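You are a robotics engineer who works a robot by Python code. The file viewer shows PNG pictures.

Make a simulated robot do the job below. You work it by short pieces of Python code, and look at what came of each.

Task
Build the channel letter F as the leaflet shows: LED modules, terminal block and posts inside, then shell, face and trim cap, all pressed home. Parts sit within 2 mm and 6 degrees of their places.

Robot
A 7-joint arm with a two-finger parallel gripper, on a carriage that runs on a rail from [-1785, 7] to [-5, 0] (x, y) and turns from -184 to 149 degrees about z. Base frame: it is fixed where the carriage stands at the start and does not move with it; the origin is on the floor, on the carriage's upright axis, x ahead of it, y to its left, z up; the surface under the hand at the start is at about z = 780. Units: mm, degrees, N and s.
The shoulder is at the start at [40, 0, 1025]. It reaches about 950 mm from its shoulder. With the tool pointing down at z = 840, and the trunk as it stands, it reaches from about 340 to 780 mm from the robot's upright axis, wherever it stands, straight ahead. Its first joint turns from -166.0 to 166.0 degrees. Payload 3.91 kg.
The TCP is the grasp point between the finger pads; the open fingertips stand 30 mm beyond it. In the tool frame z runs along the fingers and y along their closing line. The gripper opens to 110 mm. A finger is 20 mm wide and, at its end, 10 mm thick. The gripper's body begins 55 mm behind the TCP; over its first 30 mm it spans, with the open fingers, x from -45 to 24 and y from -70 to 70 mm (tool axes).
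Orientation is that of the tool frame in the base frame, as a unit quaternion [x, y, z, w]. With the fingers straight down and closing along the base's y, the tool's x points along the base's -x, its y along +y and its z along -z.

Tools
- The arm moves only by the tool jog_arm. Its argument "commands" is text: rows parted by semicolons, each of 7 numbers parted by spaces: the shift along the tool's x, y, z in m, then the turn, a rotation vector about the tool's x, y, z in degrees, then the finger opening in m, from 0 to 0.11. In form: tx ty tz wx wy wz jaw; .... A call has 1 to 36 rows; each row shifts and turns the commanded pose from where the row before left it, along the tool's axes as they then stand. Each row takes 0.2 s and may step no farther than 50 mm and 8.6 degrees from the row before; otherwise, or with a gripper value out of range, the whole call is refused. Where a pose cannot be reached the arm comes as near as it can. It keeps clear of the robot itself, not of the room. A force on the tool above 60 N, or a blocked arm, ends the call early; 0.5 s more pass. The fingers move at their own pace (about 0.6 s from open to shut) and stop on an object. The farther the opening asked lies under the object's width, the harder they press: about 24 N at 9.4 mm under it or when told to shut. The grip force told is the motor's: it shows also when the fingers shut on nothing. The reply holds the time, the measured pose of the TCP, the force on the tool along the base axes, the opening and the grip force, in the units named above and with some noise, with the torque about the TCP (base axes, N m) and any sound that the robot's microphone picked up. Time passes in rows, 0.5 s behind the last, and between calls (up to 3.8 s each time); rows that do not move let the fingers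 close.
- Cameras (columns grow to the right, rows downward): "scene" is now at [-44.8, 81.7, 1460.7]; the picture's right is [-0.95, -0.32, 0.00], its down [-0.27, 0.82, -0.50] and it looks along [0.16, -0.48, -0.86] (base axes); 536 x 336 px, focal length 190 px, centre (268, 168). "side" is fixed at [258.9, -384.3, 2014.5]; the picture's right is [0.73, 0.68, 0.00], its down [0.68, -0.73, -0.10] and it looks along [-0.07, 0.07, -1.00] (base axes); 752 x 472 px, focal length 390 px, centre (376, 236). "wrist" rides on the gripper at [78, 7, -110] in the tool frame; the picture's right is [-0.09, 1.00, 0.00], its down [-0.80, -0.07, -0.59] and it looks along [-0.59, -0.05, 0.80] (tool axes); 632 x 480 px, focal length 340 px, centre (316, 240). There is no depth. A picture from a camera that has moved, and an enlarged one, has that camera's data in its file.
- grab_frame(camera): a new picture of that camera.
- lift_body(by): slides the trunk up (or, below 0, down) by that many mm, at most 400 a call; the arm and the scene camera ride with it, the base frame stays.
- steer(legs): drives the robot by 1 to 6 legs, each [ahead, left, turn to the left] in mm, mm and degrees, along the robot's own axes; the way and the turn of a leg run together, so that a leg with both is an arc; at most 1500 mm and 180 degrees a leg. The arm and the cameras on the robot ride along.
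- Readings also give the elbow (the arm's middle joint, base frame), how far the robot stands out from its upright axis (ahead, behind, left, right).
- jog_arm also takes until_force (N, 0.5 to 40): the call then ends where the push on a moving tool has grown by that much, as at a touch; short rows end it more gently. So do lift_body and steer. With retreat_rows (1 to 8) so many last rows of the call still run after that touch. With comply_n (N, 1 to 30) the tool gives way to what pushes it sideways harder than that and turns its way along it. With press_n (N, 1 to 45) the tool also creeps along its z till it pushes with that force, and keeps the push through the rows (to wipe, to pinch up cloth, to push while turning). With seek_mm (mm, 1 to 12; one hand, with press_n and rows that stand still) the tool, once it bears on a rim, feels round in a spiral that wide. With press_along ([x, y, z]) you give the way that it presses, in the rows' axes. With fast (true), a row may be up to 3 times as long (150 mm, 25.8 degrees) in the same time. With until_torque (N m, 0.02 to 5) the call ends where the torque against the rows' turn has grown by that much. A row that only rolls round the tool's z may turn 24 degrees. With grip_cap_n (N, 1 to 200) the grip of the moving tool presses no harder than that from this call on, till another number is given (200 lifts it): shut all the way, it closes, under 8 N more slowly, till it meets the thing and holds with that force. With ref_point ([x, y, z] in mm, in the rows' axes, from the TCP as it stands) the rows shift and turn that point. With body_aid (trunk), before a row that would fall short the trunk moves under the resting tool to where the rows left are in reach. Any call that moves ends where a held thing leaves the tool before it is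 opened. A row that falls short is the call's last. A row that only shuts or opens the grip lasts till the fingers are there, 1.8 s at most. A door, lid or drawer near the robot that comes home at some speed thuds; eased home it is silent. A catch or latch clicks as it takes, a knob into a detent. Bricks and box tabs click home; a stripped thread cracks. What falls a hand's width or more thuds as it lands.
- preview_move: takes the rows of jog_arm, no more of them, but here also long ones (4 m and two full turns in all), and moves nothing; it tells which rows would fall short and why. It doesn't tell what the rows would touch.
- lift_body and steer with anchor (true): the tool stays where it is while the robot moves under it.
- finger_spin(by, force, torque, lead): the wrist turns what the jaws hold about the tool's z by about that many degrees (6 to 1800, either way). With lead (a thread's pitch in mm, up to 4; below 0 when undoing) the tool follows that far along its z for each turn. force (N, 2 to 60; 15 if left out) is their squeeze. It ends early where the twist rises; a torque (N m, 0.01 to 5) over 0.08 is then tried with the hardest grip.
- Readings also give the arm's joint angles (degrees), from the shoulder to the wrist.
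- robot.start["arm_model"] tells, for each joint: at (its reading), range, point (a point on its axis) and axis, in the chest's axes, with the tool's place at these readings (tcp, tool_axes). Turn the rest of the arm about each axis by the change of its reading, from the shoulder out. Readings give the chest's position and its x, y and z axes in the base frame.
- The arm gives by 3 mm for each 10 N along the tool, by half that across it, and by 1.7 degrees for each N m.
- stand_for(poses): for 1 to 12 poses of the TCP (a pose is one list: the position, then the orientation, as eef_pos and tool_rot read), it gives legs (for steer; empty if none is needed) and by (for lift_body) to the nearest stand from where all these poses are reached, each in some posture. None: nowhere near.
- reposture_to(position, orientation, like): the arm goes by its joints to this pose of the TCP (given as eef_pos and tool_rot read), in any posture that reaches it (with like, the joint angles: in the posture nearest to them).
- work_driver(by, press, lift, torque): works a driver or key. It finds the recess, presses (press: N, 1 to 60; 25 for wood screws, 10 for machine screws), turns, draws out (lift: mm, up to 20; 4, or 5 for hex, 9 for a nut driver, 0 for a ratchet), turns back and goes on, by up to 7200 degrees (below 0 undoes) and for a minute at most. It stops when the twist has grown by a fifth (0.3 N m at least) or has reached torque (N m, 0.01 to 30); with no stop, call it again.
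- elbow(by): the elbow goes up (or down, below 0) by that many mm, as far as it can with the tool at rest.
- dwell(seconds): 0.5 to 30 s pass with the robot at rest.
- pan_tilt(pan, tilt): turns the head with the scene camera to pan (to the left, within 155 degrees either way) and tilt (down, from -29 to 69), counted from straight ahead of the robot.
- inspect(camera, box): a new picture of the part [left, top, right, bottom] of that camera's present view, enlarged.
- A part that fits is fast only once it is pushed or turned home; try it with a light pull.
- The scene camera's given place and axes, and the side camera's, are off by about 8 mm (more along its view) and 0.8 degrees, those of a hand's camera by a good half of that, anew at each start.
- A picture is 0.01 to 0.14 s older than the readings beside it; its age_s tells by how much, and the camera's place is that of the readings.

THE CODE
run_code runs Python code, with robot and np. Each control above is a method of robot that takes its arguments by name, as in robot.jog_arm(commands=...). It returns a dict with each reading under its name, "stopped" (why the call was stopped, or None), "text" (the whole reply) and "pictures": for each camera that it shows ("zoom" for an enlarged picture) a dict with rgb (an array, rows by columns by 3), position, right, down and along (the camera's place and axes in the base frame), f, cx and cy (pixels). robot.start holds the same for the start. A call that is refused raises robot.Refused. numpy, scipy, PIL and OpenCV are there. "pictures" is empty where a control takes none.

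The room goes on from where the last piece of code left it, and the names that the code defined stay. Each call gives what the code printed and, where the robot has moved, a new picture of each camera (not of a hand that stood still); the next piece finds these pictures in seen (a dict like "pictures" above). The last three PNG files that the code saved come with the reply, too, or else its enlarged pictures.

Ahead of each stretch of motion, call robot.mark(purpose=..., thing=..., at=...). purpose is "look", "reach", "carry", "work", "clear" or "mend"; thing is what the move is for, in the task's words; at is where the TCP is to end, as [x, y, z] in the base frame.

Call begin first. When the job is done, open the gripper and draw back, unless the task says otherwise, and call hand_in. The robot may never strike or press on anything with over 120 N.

Request:
begin()

```text
The code runs in /workdir/runs/start0.
time_s: 0.0
eef_pos: [56.4, -425.8, 1129.8]
tool_rot: [0.0, 1.0, 0.0, 0.0]
contact_force: [-0.2, 1.3, 0.1]
wrist_torque: [-0.03, -0.02, 0.0]
opening: 110.1
gripper_force: 0.1
joint angles: [66.2, 5.2, -23.1, 101.6, 2.1, 73.7, -89.8]
elbow: [54.2, -69.3, 1401.0]
trunk travel left (down, up): [-470.0, 120.0]
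robot x, y, heading: [1.3, -2.0, 0.3]
stands out: [209.0, 1995.0, 220.0, 495.0]
chest position: [0.2, -0.8, 1025.6]
chest axes: [[1.0, 0.0, 0.0], [0.0, 1.0, 0.0], [0.0, 0.0, 1.0]]
head pan, tilt: [-71.5, 59.9]
at 0 s; pictures: scene, wrist, side
```

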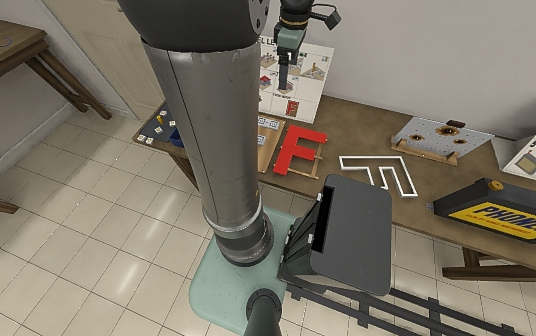

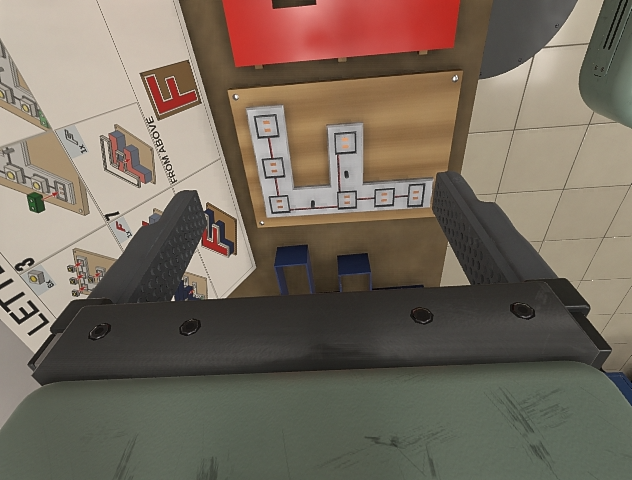

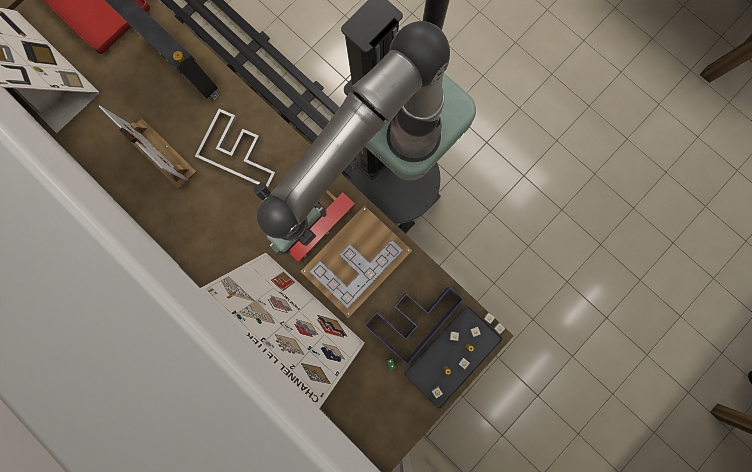

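```python
import numpy as np, cv2
from PIL import Image
print(robot.start.keys())
for k,v in robot.start.items():
    if k!='pictures': print(k,v)
for c,p in robot.start['pictures'].items():
    print(c,{k:v for k,v in p.items() if k!='rgb'})
r=robot.inspect(camera='side',box=[200,245,370,415])
r=robot.inspect(camera='side',box=[360,280,520,415])
r=robot.inspect(camera='side',box=[290,195,420,325])
```

```text
dict_keys(['stopped', 'text', 'time_s', 'eef_pos', 'tool_rot', 'contact_force', 'wrist_torque', 'opening', 'gripper_force', 'joint angles', 'elbow', 'trunk travel left (down, up)', 'robot x, y, heading', 'stands out', 'chest position', 'chest axes', 'head pan, tilt', 'pictures', 'arm_model'])
stopped None
text time_s: 0.0
eef_pos: [56.4, -425.8, 1129.8]
tool_rot: [0.0, 1.0, 0.0, 0.0]
contact_force: [-0.2, 1.3, 0.1]
wrist_torque: [-0.03, -0.02, 0.0]
opening: 110.1
gripper_force: 0.1
joint angles: [66.2, 5.2, -23.1, 101.6, 2.1, 73.7, -89.8]
elbow: [54.2, -69.3, 1401.0]
trunk travel left (down, up): [-470.0, 120.0]
robot x, y, heading: [1.3, -2.0, 0.3]
stands out: [209.0, 1995.0, 220.0, 495.0]
chest position: [0.2, -0.8, 1025.6]
chest axes: [[1.0, 0.0, 0.0], [0.0, 1.0, 0.0], [0.0, 0.0, 1.0]]
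head pan, tilt: [-71.5, 59.9]
time_s 0.0
eef_pos [56.4, -425.8, 1129.8]
tool_rot [0.0, 1.0, 0.0, 0.0]
contact_force [-0.2, 1.3, 0.1]
wrist_torque [-0.03, -0.02, 0.0]
opening 110.1
gripper_force 0.1
joint angles [66.2, 5.2, -23.1, 101.6, 2.1, 73.7, -89.8]
elbow [54.2, -69.3, 1401.0]
trunk travel left (down, up) [-470.0, 120.0]
robot x, y, heading [1.3, -2.0, 0.3]
stands out [209.0, 1995.0, 220.0, 495.0]
chest position [0.2, -0.8, 1025.6]
chest axes [[1.0, 0.0, 0.0], [0.0, 1.0, 0.0], [0.0, 0.0, 1.0]]
head pan, tilt [-71.5, 59.9]
arm_model {'at': [66.24, 5.2, -23.07, 101.56, 2.13, 73.67, -89.83], 'range': [[-164.0, 164.0], [-84.0, 118.0], [-147.0, 147.0], [2.0, 147.0], [-164.0, 164.0], [-115.0, 115.0], [-172.0, 172.0]], 'point': [[40.0, 0.0, -160.0], [40.0, 0.0, 0.0], [44.2, -9.5, 113.5], [54.3, -69.2, 375.3], [56.0, -190.4, 379.1], [56.8, -425.3, 310.3], [56.8, -425.3, 240.3]], 'axis': [[0.0, 0.0, -1.0], [0.9153, 0.4029, 0.0], [0.0365, -0.083, 0.9959], [0.9993, 0.0135, -0.0355], [0.0029, -0.9596, -0.2812], [1.0, 0.003, 0.0002], [0.0002, 0.0, -1.0]], 'slides': [False, False, False, False, False, False, False], 'tcp': [56.8, -425.3, 105.3], 'tool_axes': [[-1.0, 0.0, -0.0002], [0.0, 1.0, 0.0], [0.0002, 0.0, -1.0]]}
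scene {'position': array([ -44.8,   81.7, 1460.7]), 'right': array([-0.9483, -0.3173,  0.    ]), 'down': array([-0.2744,  0.8201, -0.5022]), 'along': array([ 0.1593, -0.4762, -0.8648]), 'f': 190.2, 'cx': 268.0, 'cy': 168.0, 'age_s': 0.051}
wrist {'position': array([ -21.9, -419.2, 1240.3]), 'right': array([ 8.89e-02,  9.96e-01, -5.00e-04]), 'down': array([ 0.8014, -0.0711,  0.594 ]), 'along': array([ 0.5916, -0.0531, -0.8045]), 'f': 339.7, 'cx': 316.0, 'cy': 240.0, 'age_s': 0.048}
side {'position': array([ 258.9, -384.3, 2014.5]), 'right': array([0.7319, 0.6815, 0.    ]), 'down': array([ 0.6781, -0.7282, -0.0992]), 'along': array([-0.0676,  0.0726, -0.9951]), 'f': 389.6, 'cx': 376.0, 'cy': 236.0, 'age_s': 0.062}
at 0 s; pictures: 002_zoom.png, 003_zoom.png, 004_zoom.png
```

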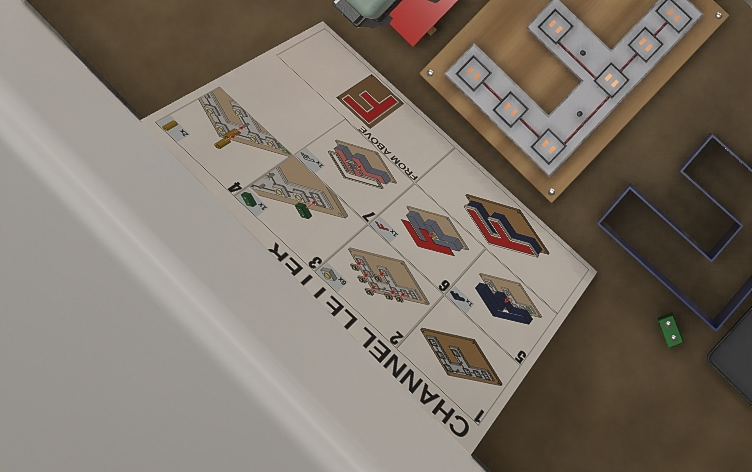

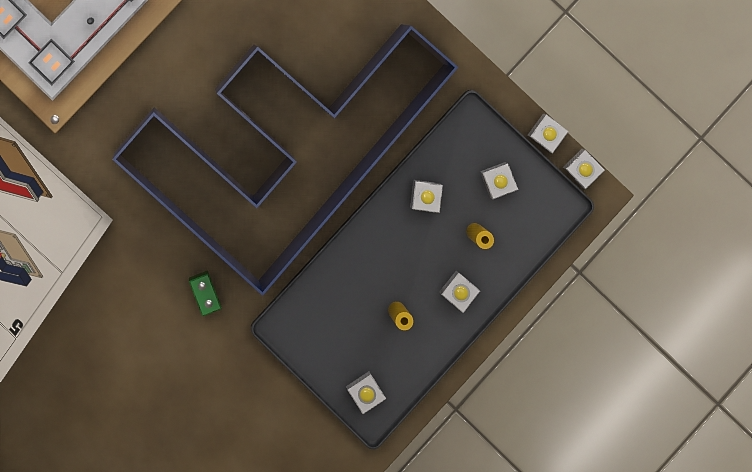

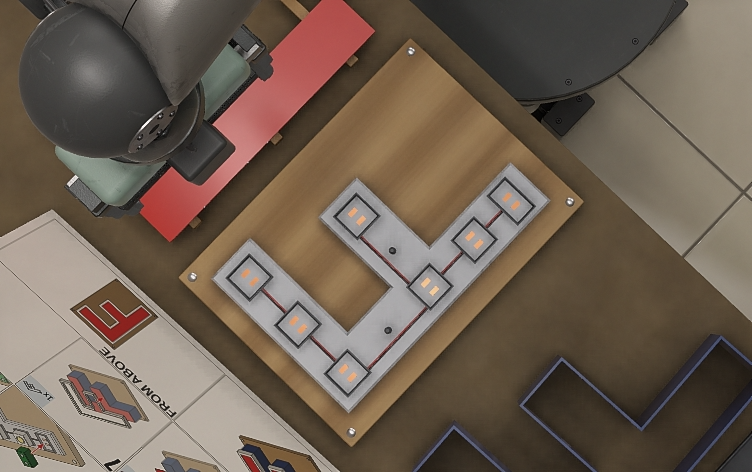

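```python
def zoom(cam,box,name=None,rot=0):
    r=robot.inspect(camera=cam,box=[int(b) for b in box])
    p=r['pictures']['zoom']
    if name:
        im=Image.fromarray(p['rgb'])
        if rot: im=im.rotate(rot,expand=True,resample=Image.BICUBIC)
        im.save(name)
    return p
z1=zoom('side',[250,315,330,365],'a1.png',rot=-140)
z2=zoom('side',[220,290,300,340],'a2.png',rot=-140)
z3=zoom('side',[195,265,275,315],'a3.png',rot=-140)
print({k:v for k,v in z1.items() if k!='rgb'}, z1['rgb'].shape)
```

```text
{'position': array([ 258.9, -384.3, 2014.5]), 'right': array([0.7319, 0.6815, 0.    ]), 'down': array([ 0.6781, -0.7282, -0.0992]), 'along': array([-0.0676,  0.0726, -0.9951]), 'f': 3662.4, 'cx': 1184.4, 'cy': -741.6, 'age_s': 0.062} (472, 752, 3)
at 0 s; pictures: a1.png, a2.png, a3.png
```

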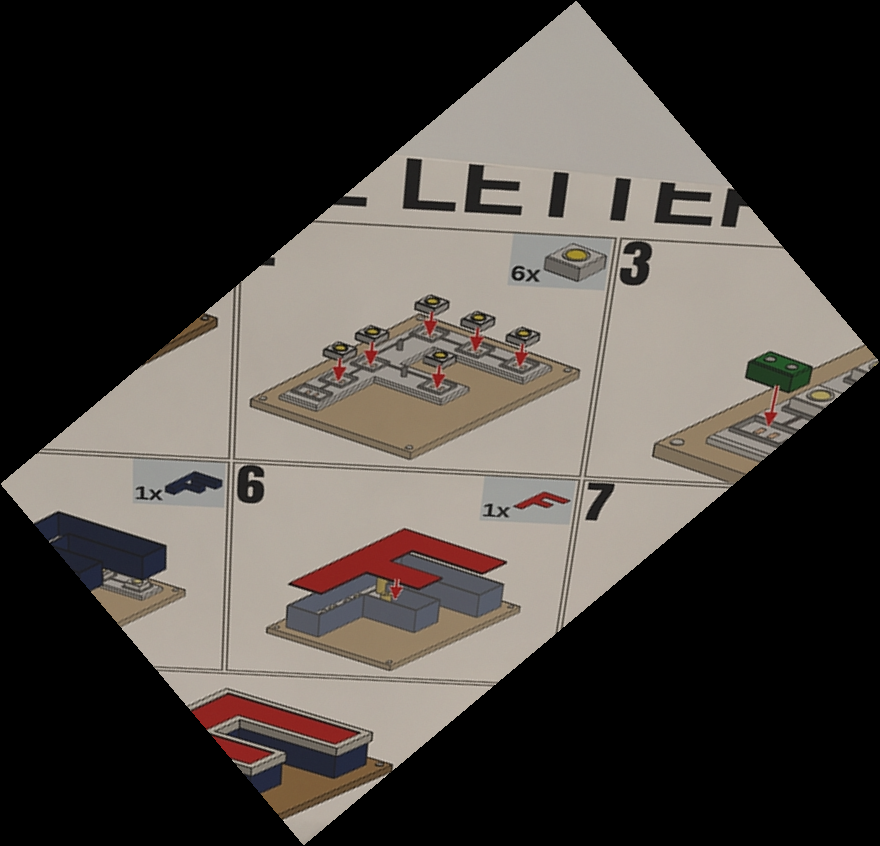

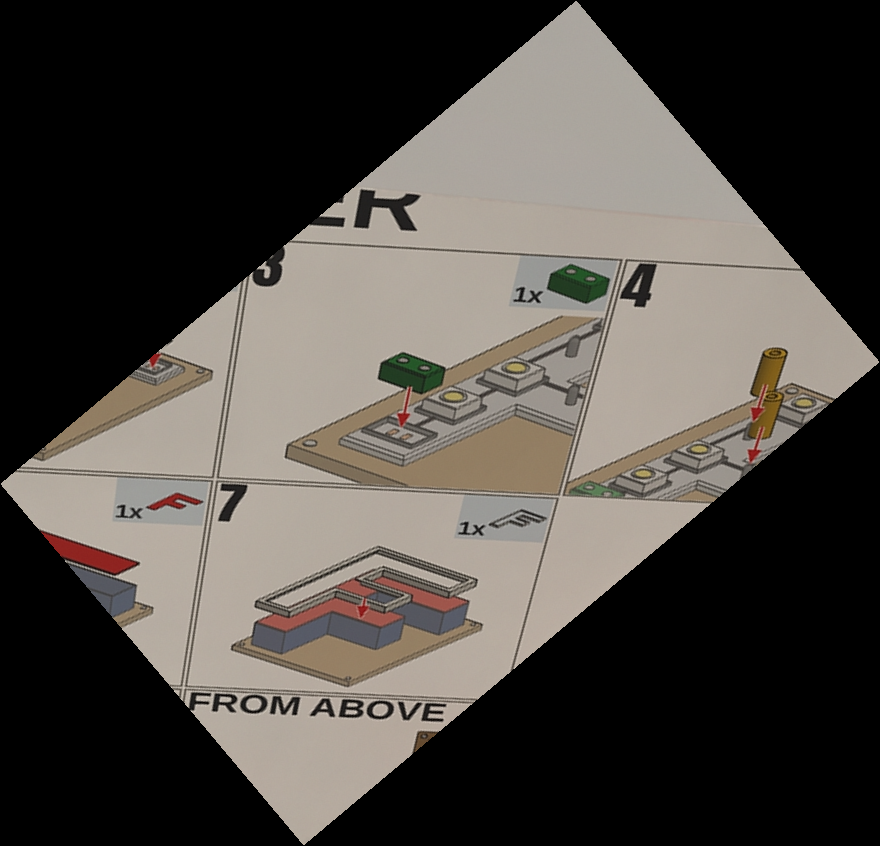

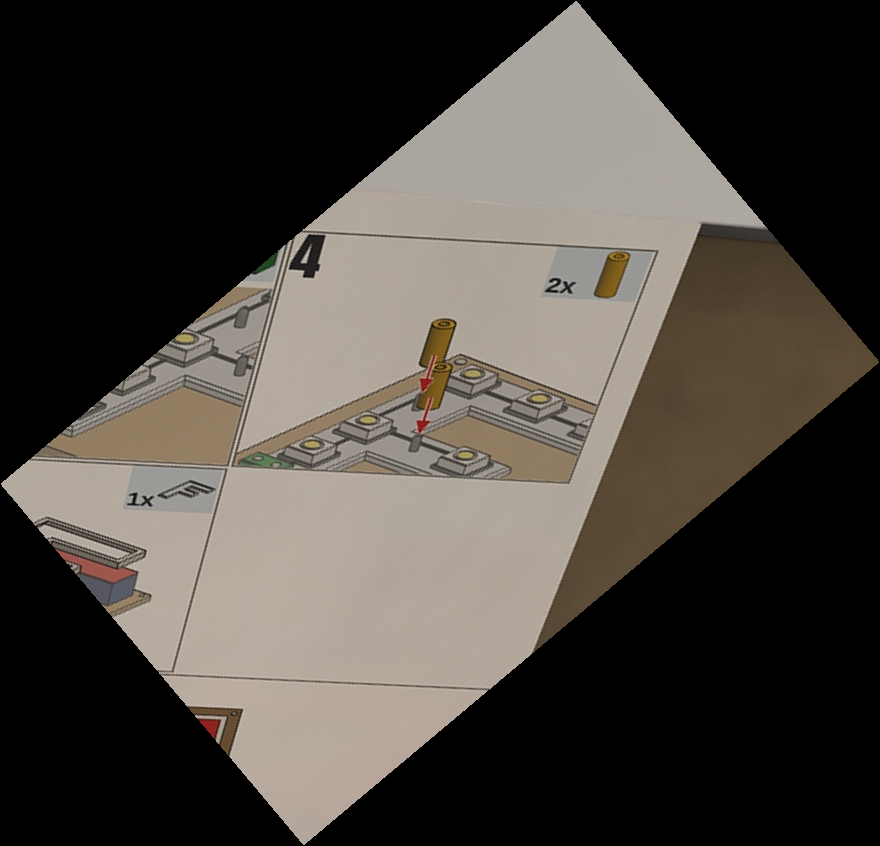

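```python
w0=zoom('wrist',[220,60,470,250],'a1.png')
s0=zoom('scene',[255,110,425,216],'a2.png')
s1=zoom('side',[180,95,370,270],'a3.png')
```

```text
at 0 s; pictures: a1.png, a2.png, a3.png
```

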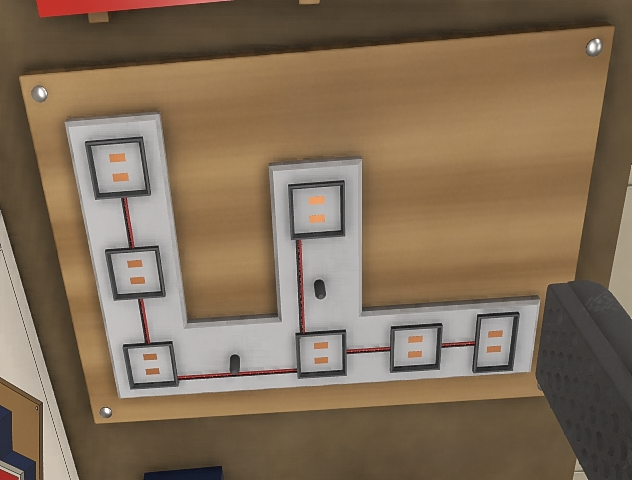

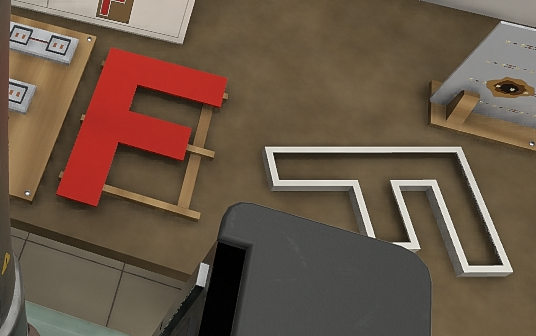

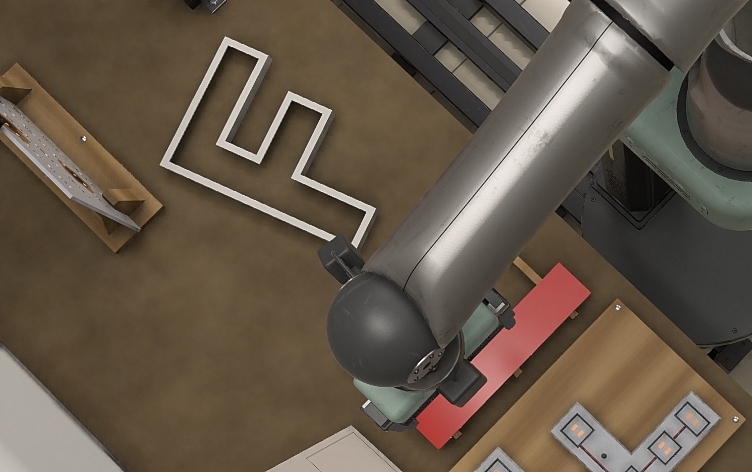

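```python
from scipy.spatial.transform import Rotation as Rot, Slerp
from scipy.optimize import least_squares
from PIL import ImageDraw
np.set_printoptions(precision=2,suppress=True,linewidth=150)
def camR(p):
    M=np.array([p['right'],p['down'],p['along']],float).T
    U,_,Vt=np.linalg.svd(M); return U@Vt
def ray(p,u,v):
    d=camR(p)@np.array([(u-p['cx'])/p['f'],(v-p['cy'])/p['f'],1.]); return np.array(p['position'],float),d/np.linalg.norm(d)
def hit(p,u,v,z):
    o,d=ray(p,u,v); return o+d*(z-o[2])/d[2]
def proj(p,X):
    X=np.asarray(X,float); c=(X-np.array(p['position']))@camR(p)
    return np.stack([p['cx']+p['f']*c[...,0]/c[...,2],p['cy']+p['f']*c[...,1]/c[...,2]],-1)
def tri(obs):
    A=np.zeros((3,3));b=np.zeros(3)
    for p,u,v in obs:
        o,d=ray(p,u,v);M=np.eye(3)-np.outer(d,d);A+=M;b+=M@o
    X=np.linalg.solve(A,b)
    return X,[np.linalg.norm(np.cross(X-ray(p,u,v)[0],ray(p,u,v)[1])) for p,u,v in obs]
def ortho(p,x0,x1,y0,y1,z,s=2,grid=50,name=None):
    xs=x0+(np.arange(int((x1-x0)*s))+.5)/s; ys=y1-(np.arange(int((y1-y0)*s))+.5)/s
    X,Y=np.meshgrid(xs,ys); uv=proj(p,np.stack([X,Y,np.full_like(X,z)],-1)).astype(np.float32)-0.5
    im=cv2.remap(p['rgb'],uv[...,0],uv[...,1],cv2.INTER_CUBIC)
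    if name:
        I=Image.fromarray(im);d=ImageDraw.Draw(I,'RGBA')
        if grid:
            for x in np.arange(np.ceil(x0/grid)*grid,x1,grid):
                d.line([((x-x0)*s,0),((x-x0)*s,I.size[1])],fill=(0,255,255,70));d.text(((x-x0)*s+2,2),'%g'%x,fill=(255,255,0))
            for y in np.arange(np.ceil(y0/grid)*grid,y1,grid):
                d.line([(0,(y1-y)*s),(I.size[0],(y1-y)*s)],fill=(0,255,255,70));d.text((2,(y1-y)*s+2),'%g'%y,fill=(255,255,0))
        I.save(name)
    return im
P0=robot.start['pictures']
sA=zoom('side',[280,190,520,420])
ortho(sA,50,680,-680,-200,780,s=1.6,name='a1.png')
ortho(P0['side'],-700,700,-900,100,780,s=0.8,grid=100,name='a2.png')
ortho(P0['wrist'],-50,450,-650,-200,790,s=1.8,name='a3.png');
```

```text
at 0 s; pictures: a1.png, a2.png, a3.png
```

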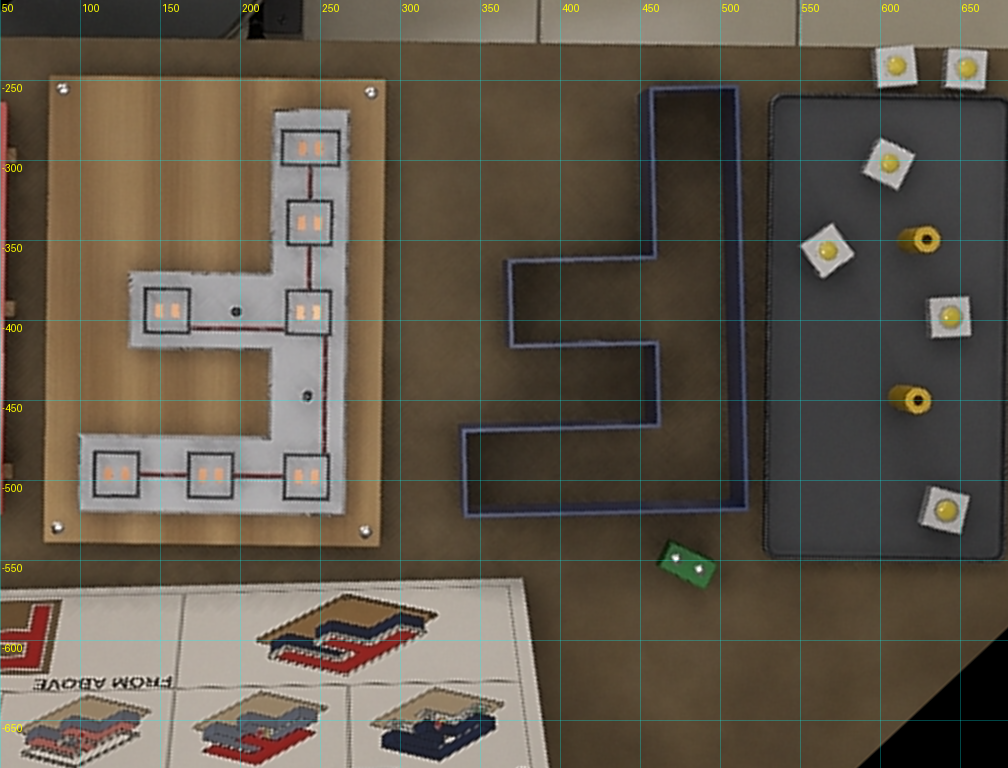

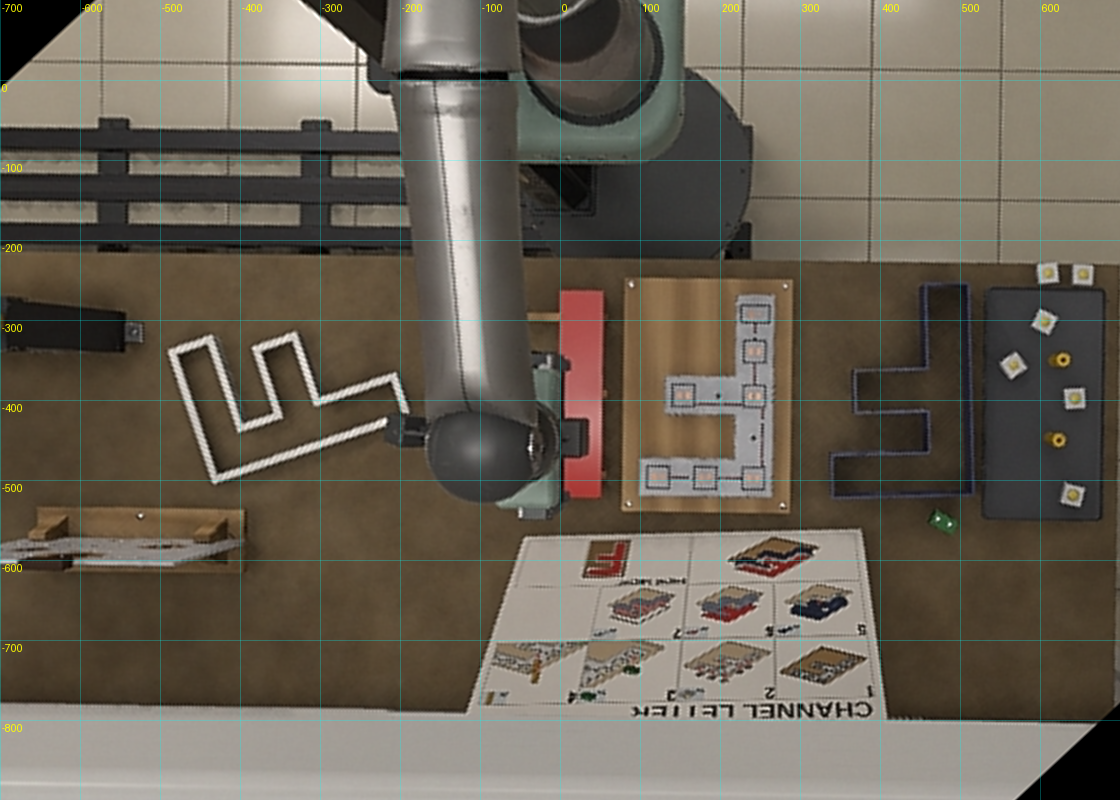

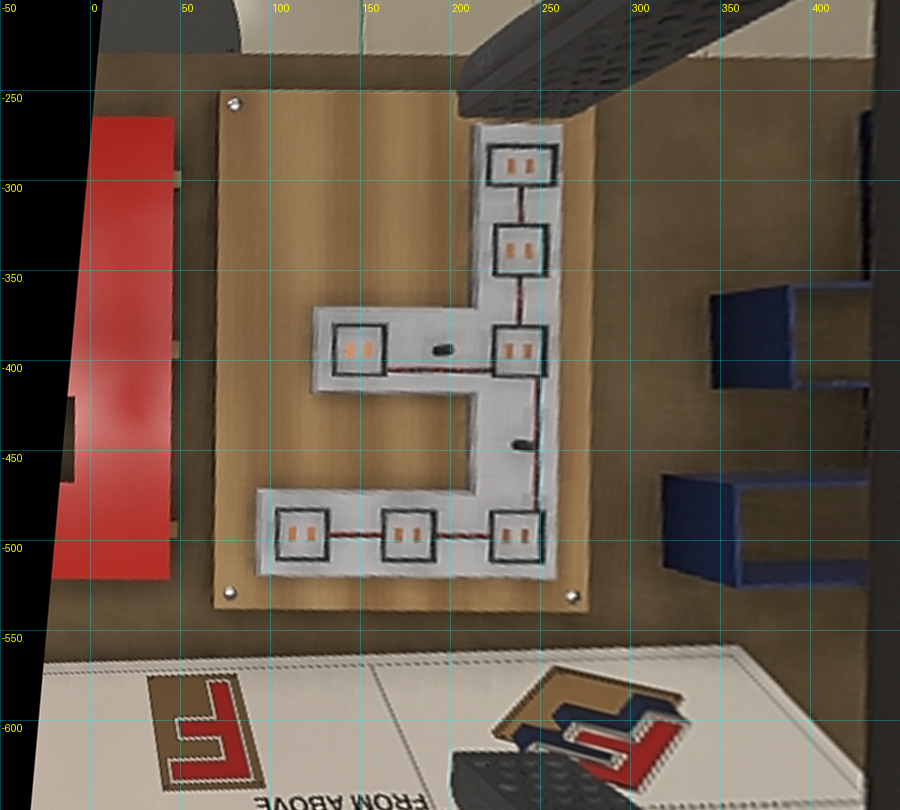

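```python
R0=Rot.from_quat([0,1,0,0])
def RT(yaw=0,lean=0):
    # yaw about base z from the start orientation; lean about tool y (positive: fingertips point away from the camera side)
    return Rot.from_euler('z',yaw,degrees=True)*R0*Rot.from_euler('y',-lean,degrees=True)
print(RT(0,10).as_matrix())
def pose(p,R): return list(map(float,p))+list(map(float,R.as_quat()))
for nm,p,R in [('far',[627,-513,816],RT(-10)),('far l10',[627,-513,816],RT(-10,10)),('far l15',[627,-513,816],RT(-10,15)),('far l20',[620,-513,816],RT(-10,20)),('m3',[632,-398,816],RT(0)),('post',[608,-447,840],RT(0)),('m6',[643,-245,816],RT(0)),('trim',[-330,-430,816],RT(-75)),('face',[20,-400,830],RT(90)),('term',[238,-291,830],RT(0)),('s',[149,-394,830],RT(0))]:
    r=robot.stand_for(poses=[pose(p,R)]); print(nm,r['text'])
f1=zoom('wrist',[140,170,240,246],'a1.png')
f2=zoom('wrist',[410,155,510,231],'a2.png')
t1=zoom('side',[420,305,520,405],'a3.png')
```

```text
[[-0.98  0.    0.17]
 [ 0.    1.    0.  ]
 [-0.17  0.   -0.98]]
far legs: None
by: None
far l10 legs: None
by: None
far l15 legs: None
by: None
far l20 legs: [[0.0, 0.0, -30.0]]
by: 0.0
m3 legs: None
by: None
post legs: None
by: None
m6 legs: []
by: 0.0
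trim legs: []
by: 0.0
face legs: []
by: 0.0
term legs: []
by: 0.0
s legs: []
by: 0.0
at 0 s; pictures: scene, wrist, side, a1.png, a2.png, a3.png
```

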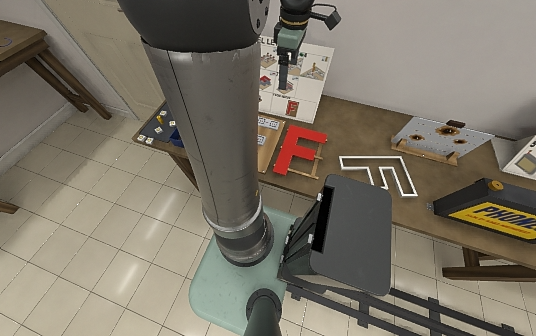

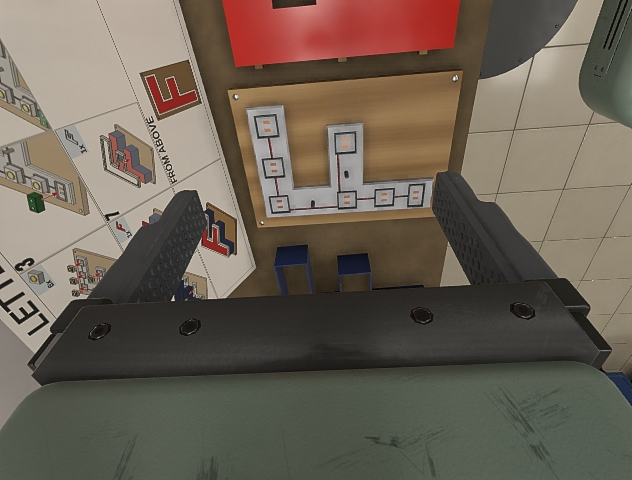

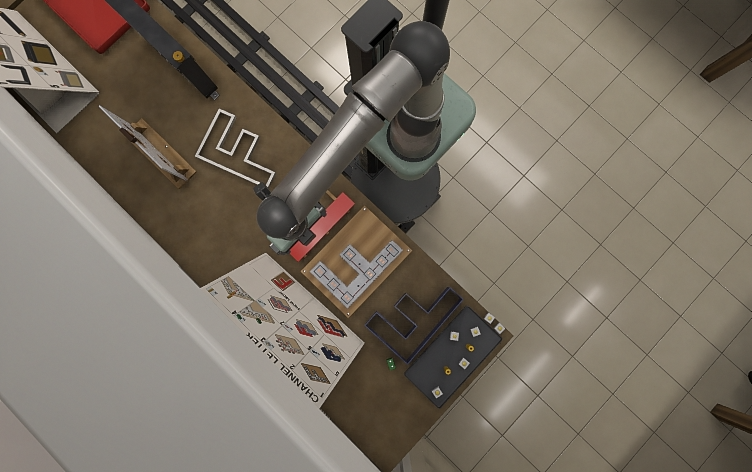

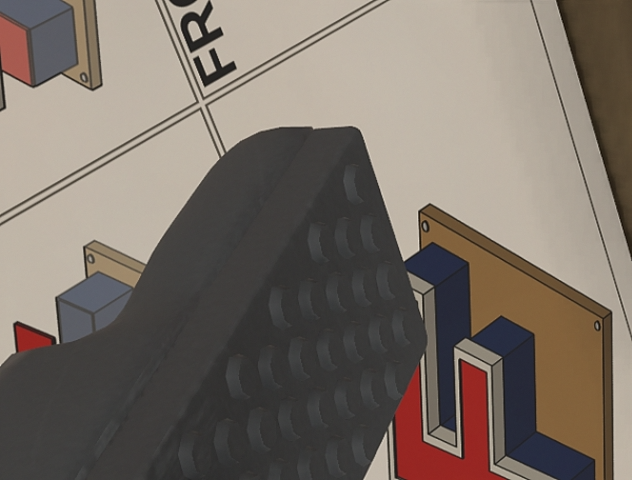

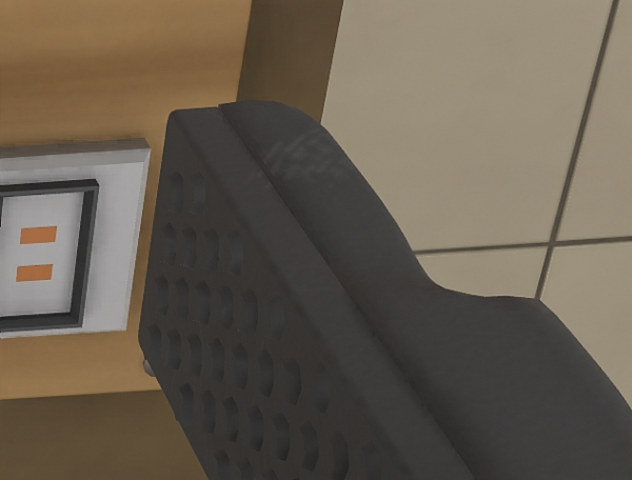

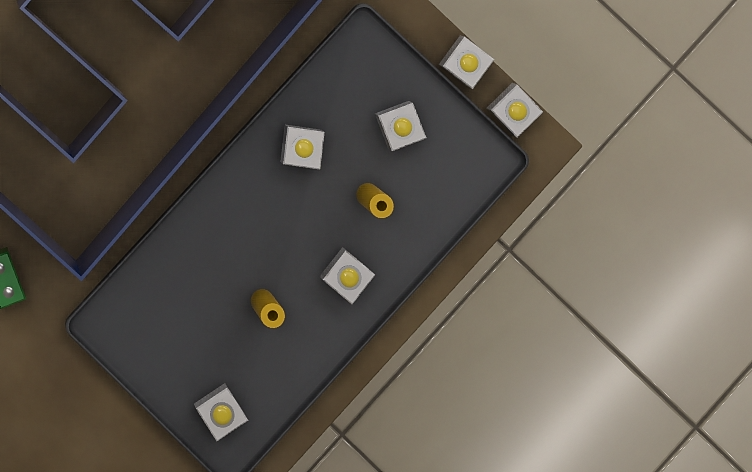

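```python
import time
t=time.time(); r=robot.grab_frame(camera='wrist'); print(time.time()-t, r.keys(), r['text']); print({k:v for k,v in r['pictures']['wrist'].items() if k!='rgb'})
t=time.time(); r=robot.inspect(camera='wrist',box=[0,0,158,120]); print(time.time()-t, r['text']); print({k:v for k,v in r['pictures']['zoom'].items() if k!='rgb'})
st=robot.start
def cur(): return np.array(st['eef_pos'],float),Rot.from_quat(st['tool_rot'])
def row(p0,Ra,p1,Rb,jaw):
    d=Ra.inv().apply(np.array(p1)-np.array(p0))/1000; w=(Ra.inv()*Rb).as_rotvec(degrees=True)
    return '%.5f %.5f %.5f %.3f %.3f %.3f %.4f'%(*d,*w,jaw/1000)
p,R=cur()
for nm,q,Rq in [('far l15',[625,-513,816],RT(-10,15)),('far l20',[620,-513,816],RT(-10,20)),('m3',[632,-398,816],RT(0)),('post',[608,-447,840],RT(-30)),('post up',[608,-447,900],RT(-30))]:
    print(nm,robot.preview_move(commands=row(p,R,q,Rq,50))['text'])
for f,pts,sg in [(f1,[(357,127),(427,343)],-1),(f2,[(170,111),(137,343)],1)]:
    for (u,v),x in zip(pts,[10,-10]):
        X=p+R.apply([x,sg*55,30]); print(proj(f,X),(u,v))
```

```text
0.8802318572998047 dict_keys(['stopped', 'text', 'taken', 'pictures']) taken
{'position': array([ -21.9, -419.2, 1240.3]), 'right': array([ 0.09,  1.  , -0.  ]), 'down': array([ 0.8 , -0.07,  0.59]), 'along': array([ 0.59, -0.05, -0.8 ]), 'f': 339.7, 'cx': 316.0, 'cy': 240.0, 'age_s': 0.048}
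0.5026717185974121 4.00 times; it has an f, cx and cy of its own
{'position': array([ -21.9, -419.2, 1240.3]), 'right': array([ 0.09,  1.  , -0.  ]), 'down': array([ 0.8 , -0.07,  0.59]), 'along': array([ 0.59, -0.05, -0.8 ]), 'f': 1358.8, 'cx': 1264.0, 'cy': 960.0, 'age_s': 0.048}
far l15 every row is in reach
far l20 every row is in reach
m3 every row is in reach
post every row is in reach
post up every row is in reach
[355.82 108.92] (357, 127)
[431.5  336.31] (427, 343)
[179.33  79.39] (170, 111)
[146.55 323.99] (137, 343)
at 0 s; pictures: scene, wrist, side, 028_zoom.png
```

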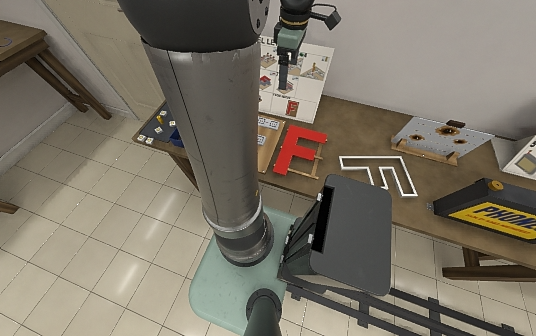

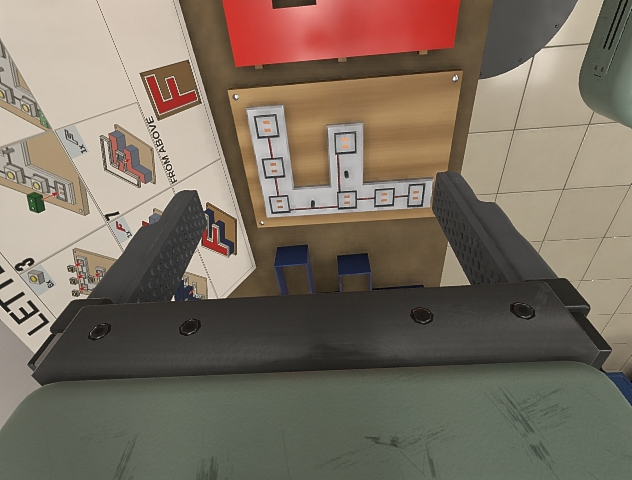

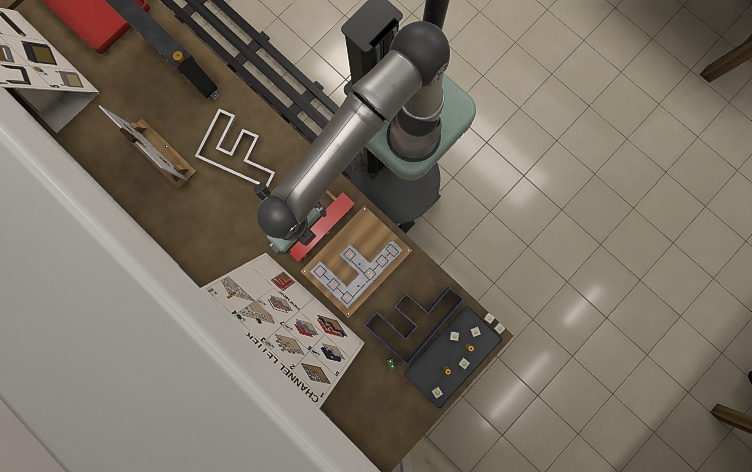

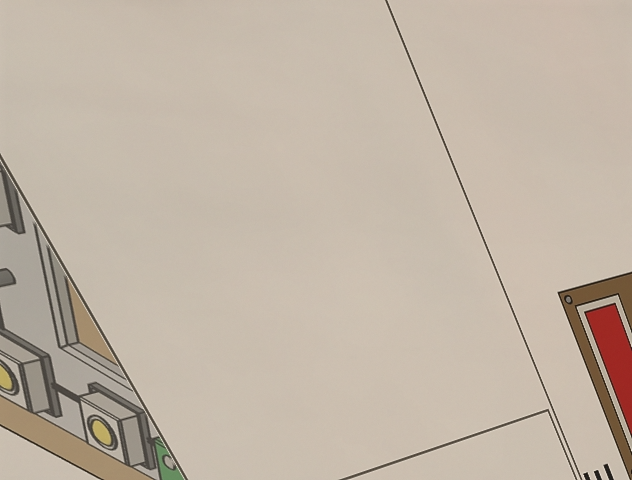

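```python
import pickle
def mosaic(cam,l,t,nx,ny,k):
    W,H={'wrist':(632,480),'side':(752,472),'scene':(536,336)}[cam]
    w,h=W//k,H//k; out=np.zeros((H*ny,W*nx,3),np.uint8)
    for j in range(ny):
        for i in range(nx):
            p=robot.inspect(camera=cam,box=[l+i*w,t+j*h,l+(i+1)*w,t+(j+1)*h])['pictures']['zoom']
            out[j*H:(j+1)*H,i*W:(i+1)*W]=p['rgb']
            if i==0 and j==0: q=dict(p)
    q['rgb']=out; q['cam']=cam; return q
V={}
def snap(name,full=True):
    q=mosaic('wrist',0,0,4,3,4) if full else mosaic('wrist',158,70,2,2,4)
    q['eef']=np.array(st['eef_pos']);q['rot']=np.array(st['tool_rot']);q['open']=st['opening'];V[name]=q;return q
snap('v0')
S0=mosaic('side',170,80,2,3,4)
C0=mosaic('scene',120,35,3,2,4)
def show(p,name,box=None,s=1):
    im=p['rgb'] if isinstance(p,dict) else p
    if box: im=im[box[1]:box[3],box[0]:box[2]]
    I=Image.fromarray(im); I=I.resize((int(I.size[0]*s),int(I.size[1]*s)),Image.LANCZOS); I.save(name)
show(C0,'a1.png',s=0.75)
print('leaflet bl',tri([(P0['scene'],313,124),(P0['side'],268,251)]))
print('leaflet br',tri([(P0['wrist'],256,270),(P0['side'],364.5,343)]))
print('digit 3',tri([(P0['wrist'],24,265),(P0['side'],263.5,339.5)]))
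```

```text
leaflet bl (array([ -41.2 , -560.06,  809.49]), [np.float64(5.353374591356428), np.float64(5.353374591356378)])
leaflet br (array([ 376.18, -563.43,  777.48]), [np.float64(0.6345442595920834), np.float64(0.6345442595919304)])
digit 3 (array([ 158.76, -701.23, 1003.16]), [np.float64(3.23017005083233), np.float64(3.230170050832321)])
at 0 s; pictures: a1.png
```

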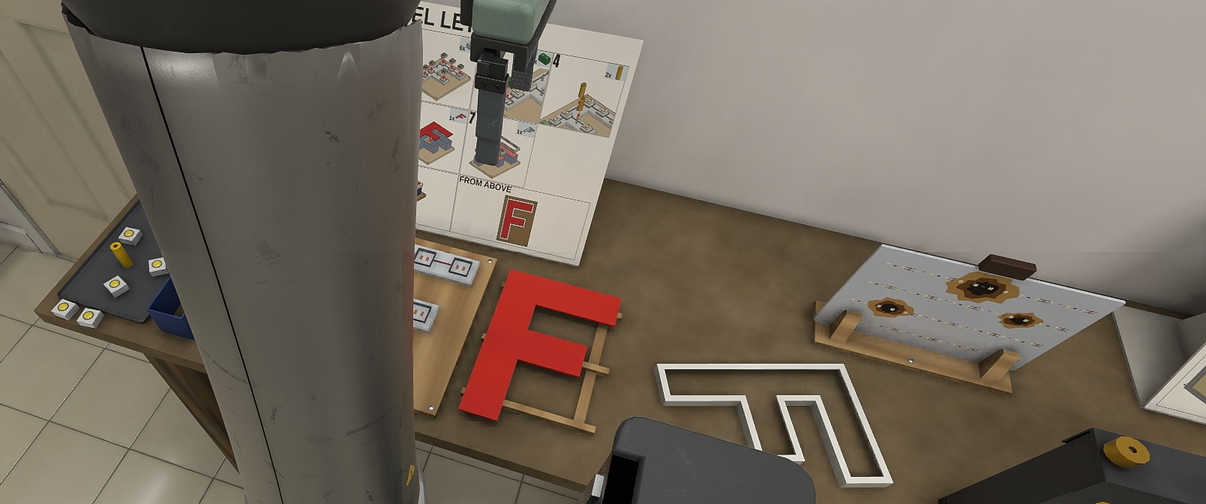

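```python
from scipy.interpolate import BSpline
cmd=[np.array(st['eef_pos'],float),Rot.from_quat(st['tool_rot'])]; JAW=110.
LOG=[]
def brief(r):
    R=Rot.from_quat(r['tool_rot']); e=(R*cmd[1].inv()).as_rotvec(degrees=True)
    print('t',r['time_s'],'pos',r['eef_pos'],'d',np.array(r['eef_pos'])-cmd[0],'drot',e,'F',r['contact_force'],'T',r['wrist_torque'],'open',r['opening'],'gf',r['gripper_force'],'stop',r['stopped'])
    known=('time_s','eef_pos','tool_rot','contact_force','wrist_torque','opening','gripper_force','joint angles','elbow','trunk travel','robot x','stands out','chest','head pan')
    ex=[l for l in r['text'].split('\n') if not l.startswith(known)]
    if ex: print('   ',ex)
def send(poses,jaws=None,**kw):
    global st,JAW
    if jaws is None: jaws=JAW
    if np.isscalar(jaws): jaws=[jaws]*len(poses)
    rows=[];p,R=cmd
    for (q,Q),j in zip(poses,jaws):
        rows.append(row(p,R,q,Q,j));p,R=np.array(q,float),Q
    r=robot.jog_arm(commands='; '.join(rows),**kw)
    st=r;cmd[0],cmd[1]=p,R;JAW=jaws[-1];LOG.append(({k:v for k,v in r.items() if k!='pictures'},p.copy(),R));brief(r);return r
def plan(pts,Rend,rad=40,vmax=46,acc=16,rspan=(0,1),vend=None,wmax=8.0):
    P=[cmd[0]]+[np.array(x,float) for x in pts]; D=[P[0]]
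    for i in range(1,len(P)-1):
        a,b,c=P[i-1],P[i],P[i+1]; la,lc=np.linalg.norm(a-b),np.linalg.norm(c-b)
        ra=min(rad,la*(0.7 if i==1 else .5)); rc=min(rad,lc*(0.7 if i==len(P)-2 else .5))
        s,e=b+(a-b)/la*ra,b+(c-b)/lc*rc
        for t in np.linspace(0,1,30): D.append((1-t)**2*s+2*t*(1-t)*b+t*t*e)
    D.append(P[-1]);D=np.array(D);L=np.r_[0,np.cumsum(np.linalg.norm(np.diff(D,axis=0),axis=1))]
    u=np.linspace(0,1,2001);X=np.stack([np.interp(u*L[-1],L,D[:,k]) for k in range(3)],1)
    w=(Rend*cmd[1].inv()).as_rotvec(degrees=True);A=np.linalg.norm(w)
    g=np.clip((u-rspan[0])/(rspan[1]-rspan[0]),0,1)
    ds=np.maximum(np.linalg.norm(np.diff(X,axis=0),axis=1),np.diff(g)*A*vmax/wmax)+1e-9;S=np.r_[0,np.cumsum(ds)]
    Sm=(S[1:]+S[:-1])/2;v=np.minimum(vmax,np.sqrt(2*acc*np.minimum(Sm,S[-1]-Sm)));T=np.r_[0,np.cumsum(ds/v)]
    n=max(1,int(np.ceil(T[-1])));ui=np.interp(np.arange(1,n+1)/n*T[-1],T,u)
    return [(np.array([np.interp(x,u,X[:,k]) for k in range(3)]),Rot.from_rotvec(w*np.interp(x,u,g),degrees=True)*cmd[1]) for x in ui]
def go(pts,Rend=None,jaw=None,jaw_from=0,kw={},**k):
    ps=plan(pts,cmd[1] if Rend is None else Rend,**k)
    js=[JAW if (jaw is None or i<jaw_from) else jaw for i in range(len(ps))]
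    return send(ps,js,**kw)
robot.mark(purpose='reach',thing='LED module',at=[556,-357,818])
go([[165,-400,965]],RT(0))
snap('v1'); print({k:v for k,v in V['v1'].items() if k!='rgb'})
show(V['v1'],'a1.png',box=(560,0,1960,1000),s=0.9)
```

```text
t 2.0 pos [165.5, -399.6, 964.7] d [ 0.5  0.4 -0.3] drot [0. 0. 0.] F [-0.8, -1.1, -0.1] T [0.0, -0.01, -0.01] open 110.1 gf 0.1 stop None
    ["joints allow a turn about the tool's z of: [300.0, -100.0]"]
{'position': array([  86.8, -392.7, 1075.5]), 'right': array([ 0.09,  1.  , -0.  ]), 'down': array([ 0.8 , -0.07,  0.6 ]), 'along': array([ 0.59, -0.05, -0.8 ]), 'f': 1358.8, 'cx': 1264.0, 'cy': 960.0, 'age_s': 0.051, 'cam': 'wrist', 'eef': array([ 165.5, -399.6,  964.7]), 'rot': array([0., 1., 0., 0.]), 'open': 110.1}
at 2 s; pictures: scene, wrist, side, a1.png
```

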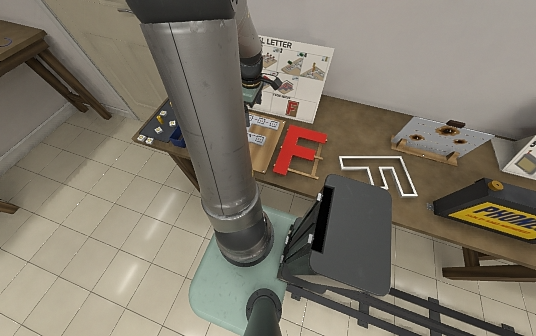

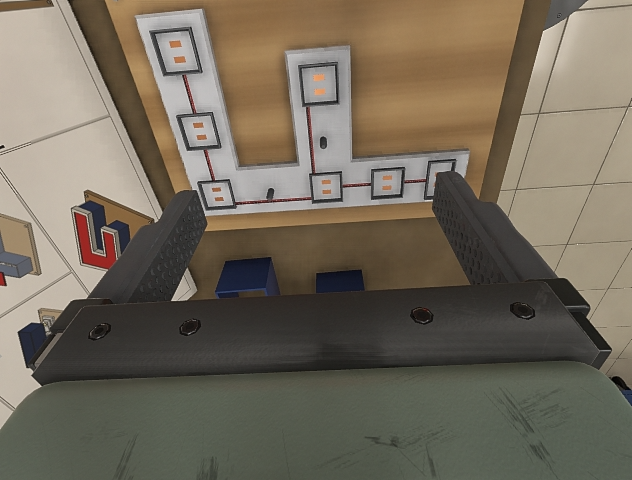

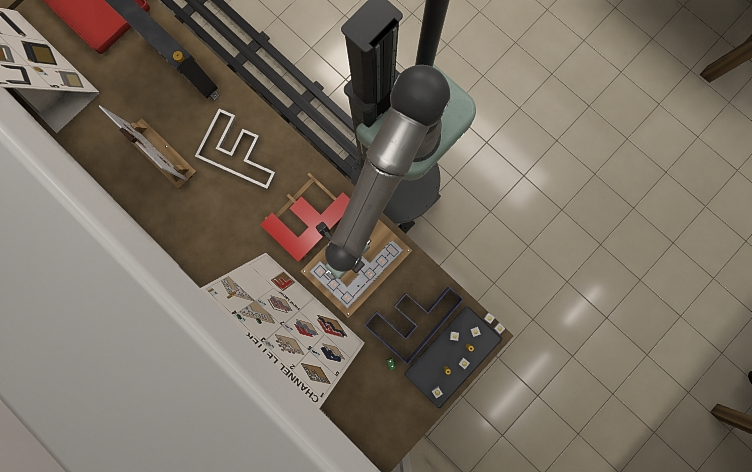

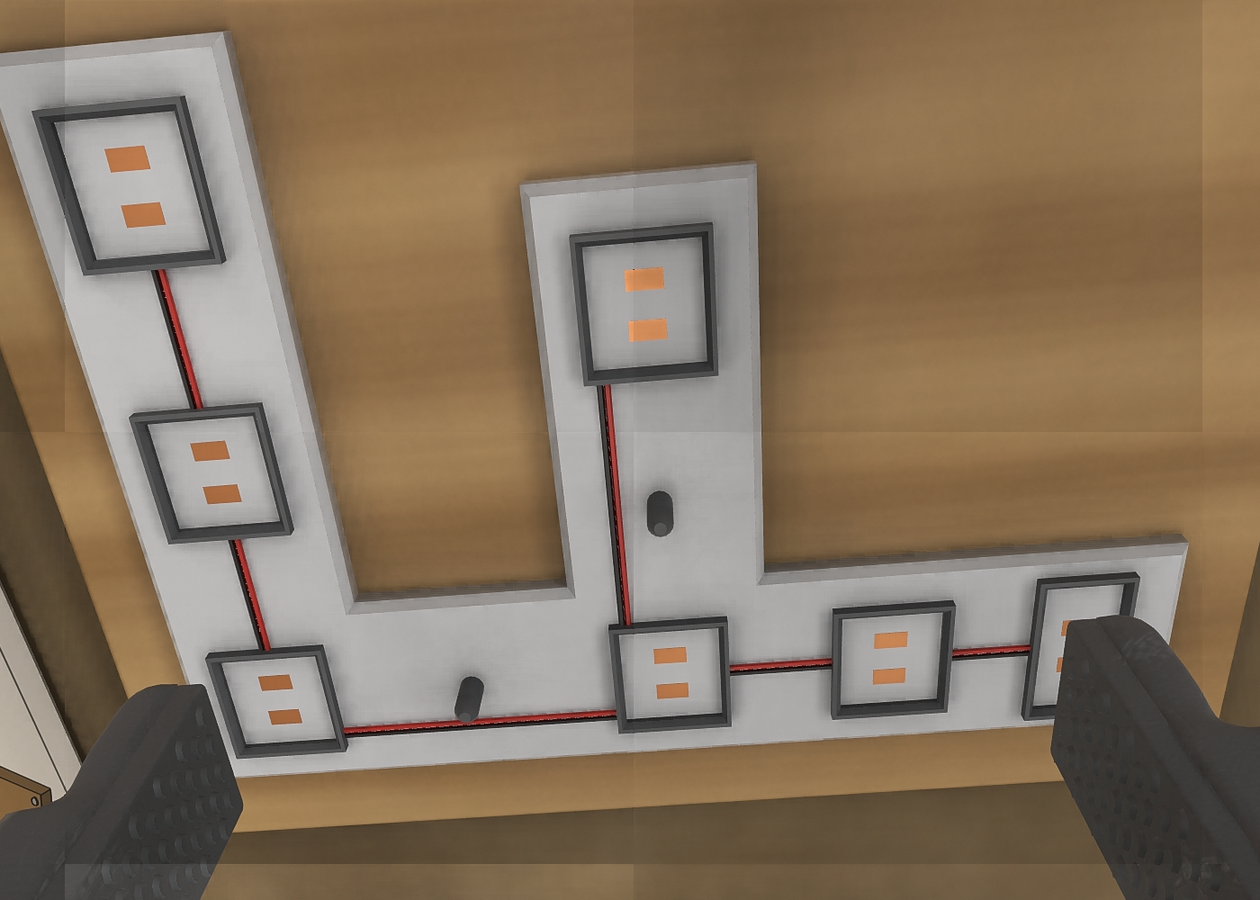

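```python
S1=mosaic('side',170,80,2,3,4)
from scipy import ndimage as ndi
SOCK={'A':(117,-497),'B':(176,-497.5),'C':(236,-498),'D':(149,-394),'E':(238,-395),'F':(238.5,-339),'T':(239,-291)}
def pads(p,c,z=791,h=11):
    s=10; im=ortho(p,c[0]-h,c[0]+h,c[1]-h,c[1]+h,z,s=s).astype(float)
    g=ndi.gaussian_filter((im[...,0]-im[...,2]),1); m=g>(np.percentile(g,96)+np.median(g))/2
    if np.percentile(g,96)-np.median(g)<35: return []
    lab,n=ndi.label(m);out=[]
    for i in range(1,n+1):
        yy,xx=np.nonzero(lab==i)
        if 18<len(xx)/s/s<42: out.append(np.array([c[0]-h+(xx.mean()+.5)/s,c[1]+h-(yy.mean()+.5)/s,z]))
    out.sort(key=lambda a:a[0]); return [proj(p,o) for o in out] if len(out)==2 else []
OBS={}
for k,c in SOCK.items():
    for vn in ['v0','v1']:
        for i,uv in enumerate(pads(V[vn],c)): OBS.setdefault(k+str(i),{})[vn]=uv
SO={}
for k,c in SOCK.items():
    for i,uv in enumerate(pads(S0,(c[0]+5,c[1]+1))): SO[k+str(i)]=uv
PT={}
for k,o in OBS.items():
    if len(o)>1:
        PT[k],e=tri([(V[v],*uv) for v,uv in o.items()]);print(k,PT[k],np.array(e),hit(S0,*SO[k],PT[k][2]) if k in SO else None)
ortho(S1,430,690,-580,-220,792,s=3,grid=20,name='a1.png');
```

```text
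A0 [ 109.4  -494.96  800.46] [0.02 0.02] [ 120.16 -494.39  800.46]
A1 [ 119.25 -495.02  800.64] [0.03 0.03] [ 130.15 -494.64  800.64]
B0 [ 166.37 -495.25  801.68] [0.11 0.11] [ 178.03 -495.24  801.68]
B1 [ 176.2  -495.34  801.74] [0.14 0.14] [ 188.07 -495.21  801.74]
C0 [ 224.25 -495.68  802.4 ] [0.24 0.24] [ 236.91 -495.93  802.4 ]
C1 [ 234.15 -495.8   802.34] [0.26 0.26] [ 246.89 -496.    802.34]
D0 [ 139.38 -395.48  803.4 ] [0.26 0.26] [ 151.54 -394.02  803.4 ]
D1 [ 149.03 -395.59  803.97] [0.24 0.24] [ 161.55 -394.18  803.97]
E0 [ 220.37 -396.42  812.04] [0.02 0.02] [ 238.37 -395.07  812.04]
E1 [ 229.62 -396.53  812.63] [0.1 0.1] [ 248.27 -395.24  812.63]
F0 [ 222.44 -343.22  809.43] [0.51 0.51] [ 238.98 -340.53  809.43]
F1 [ 230.91 -343.69  811.55] [0.53 0.53] [ 248.95 -340.66  811.55]
at 2 s; pictures: a1.png
```

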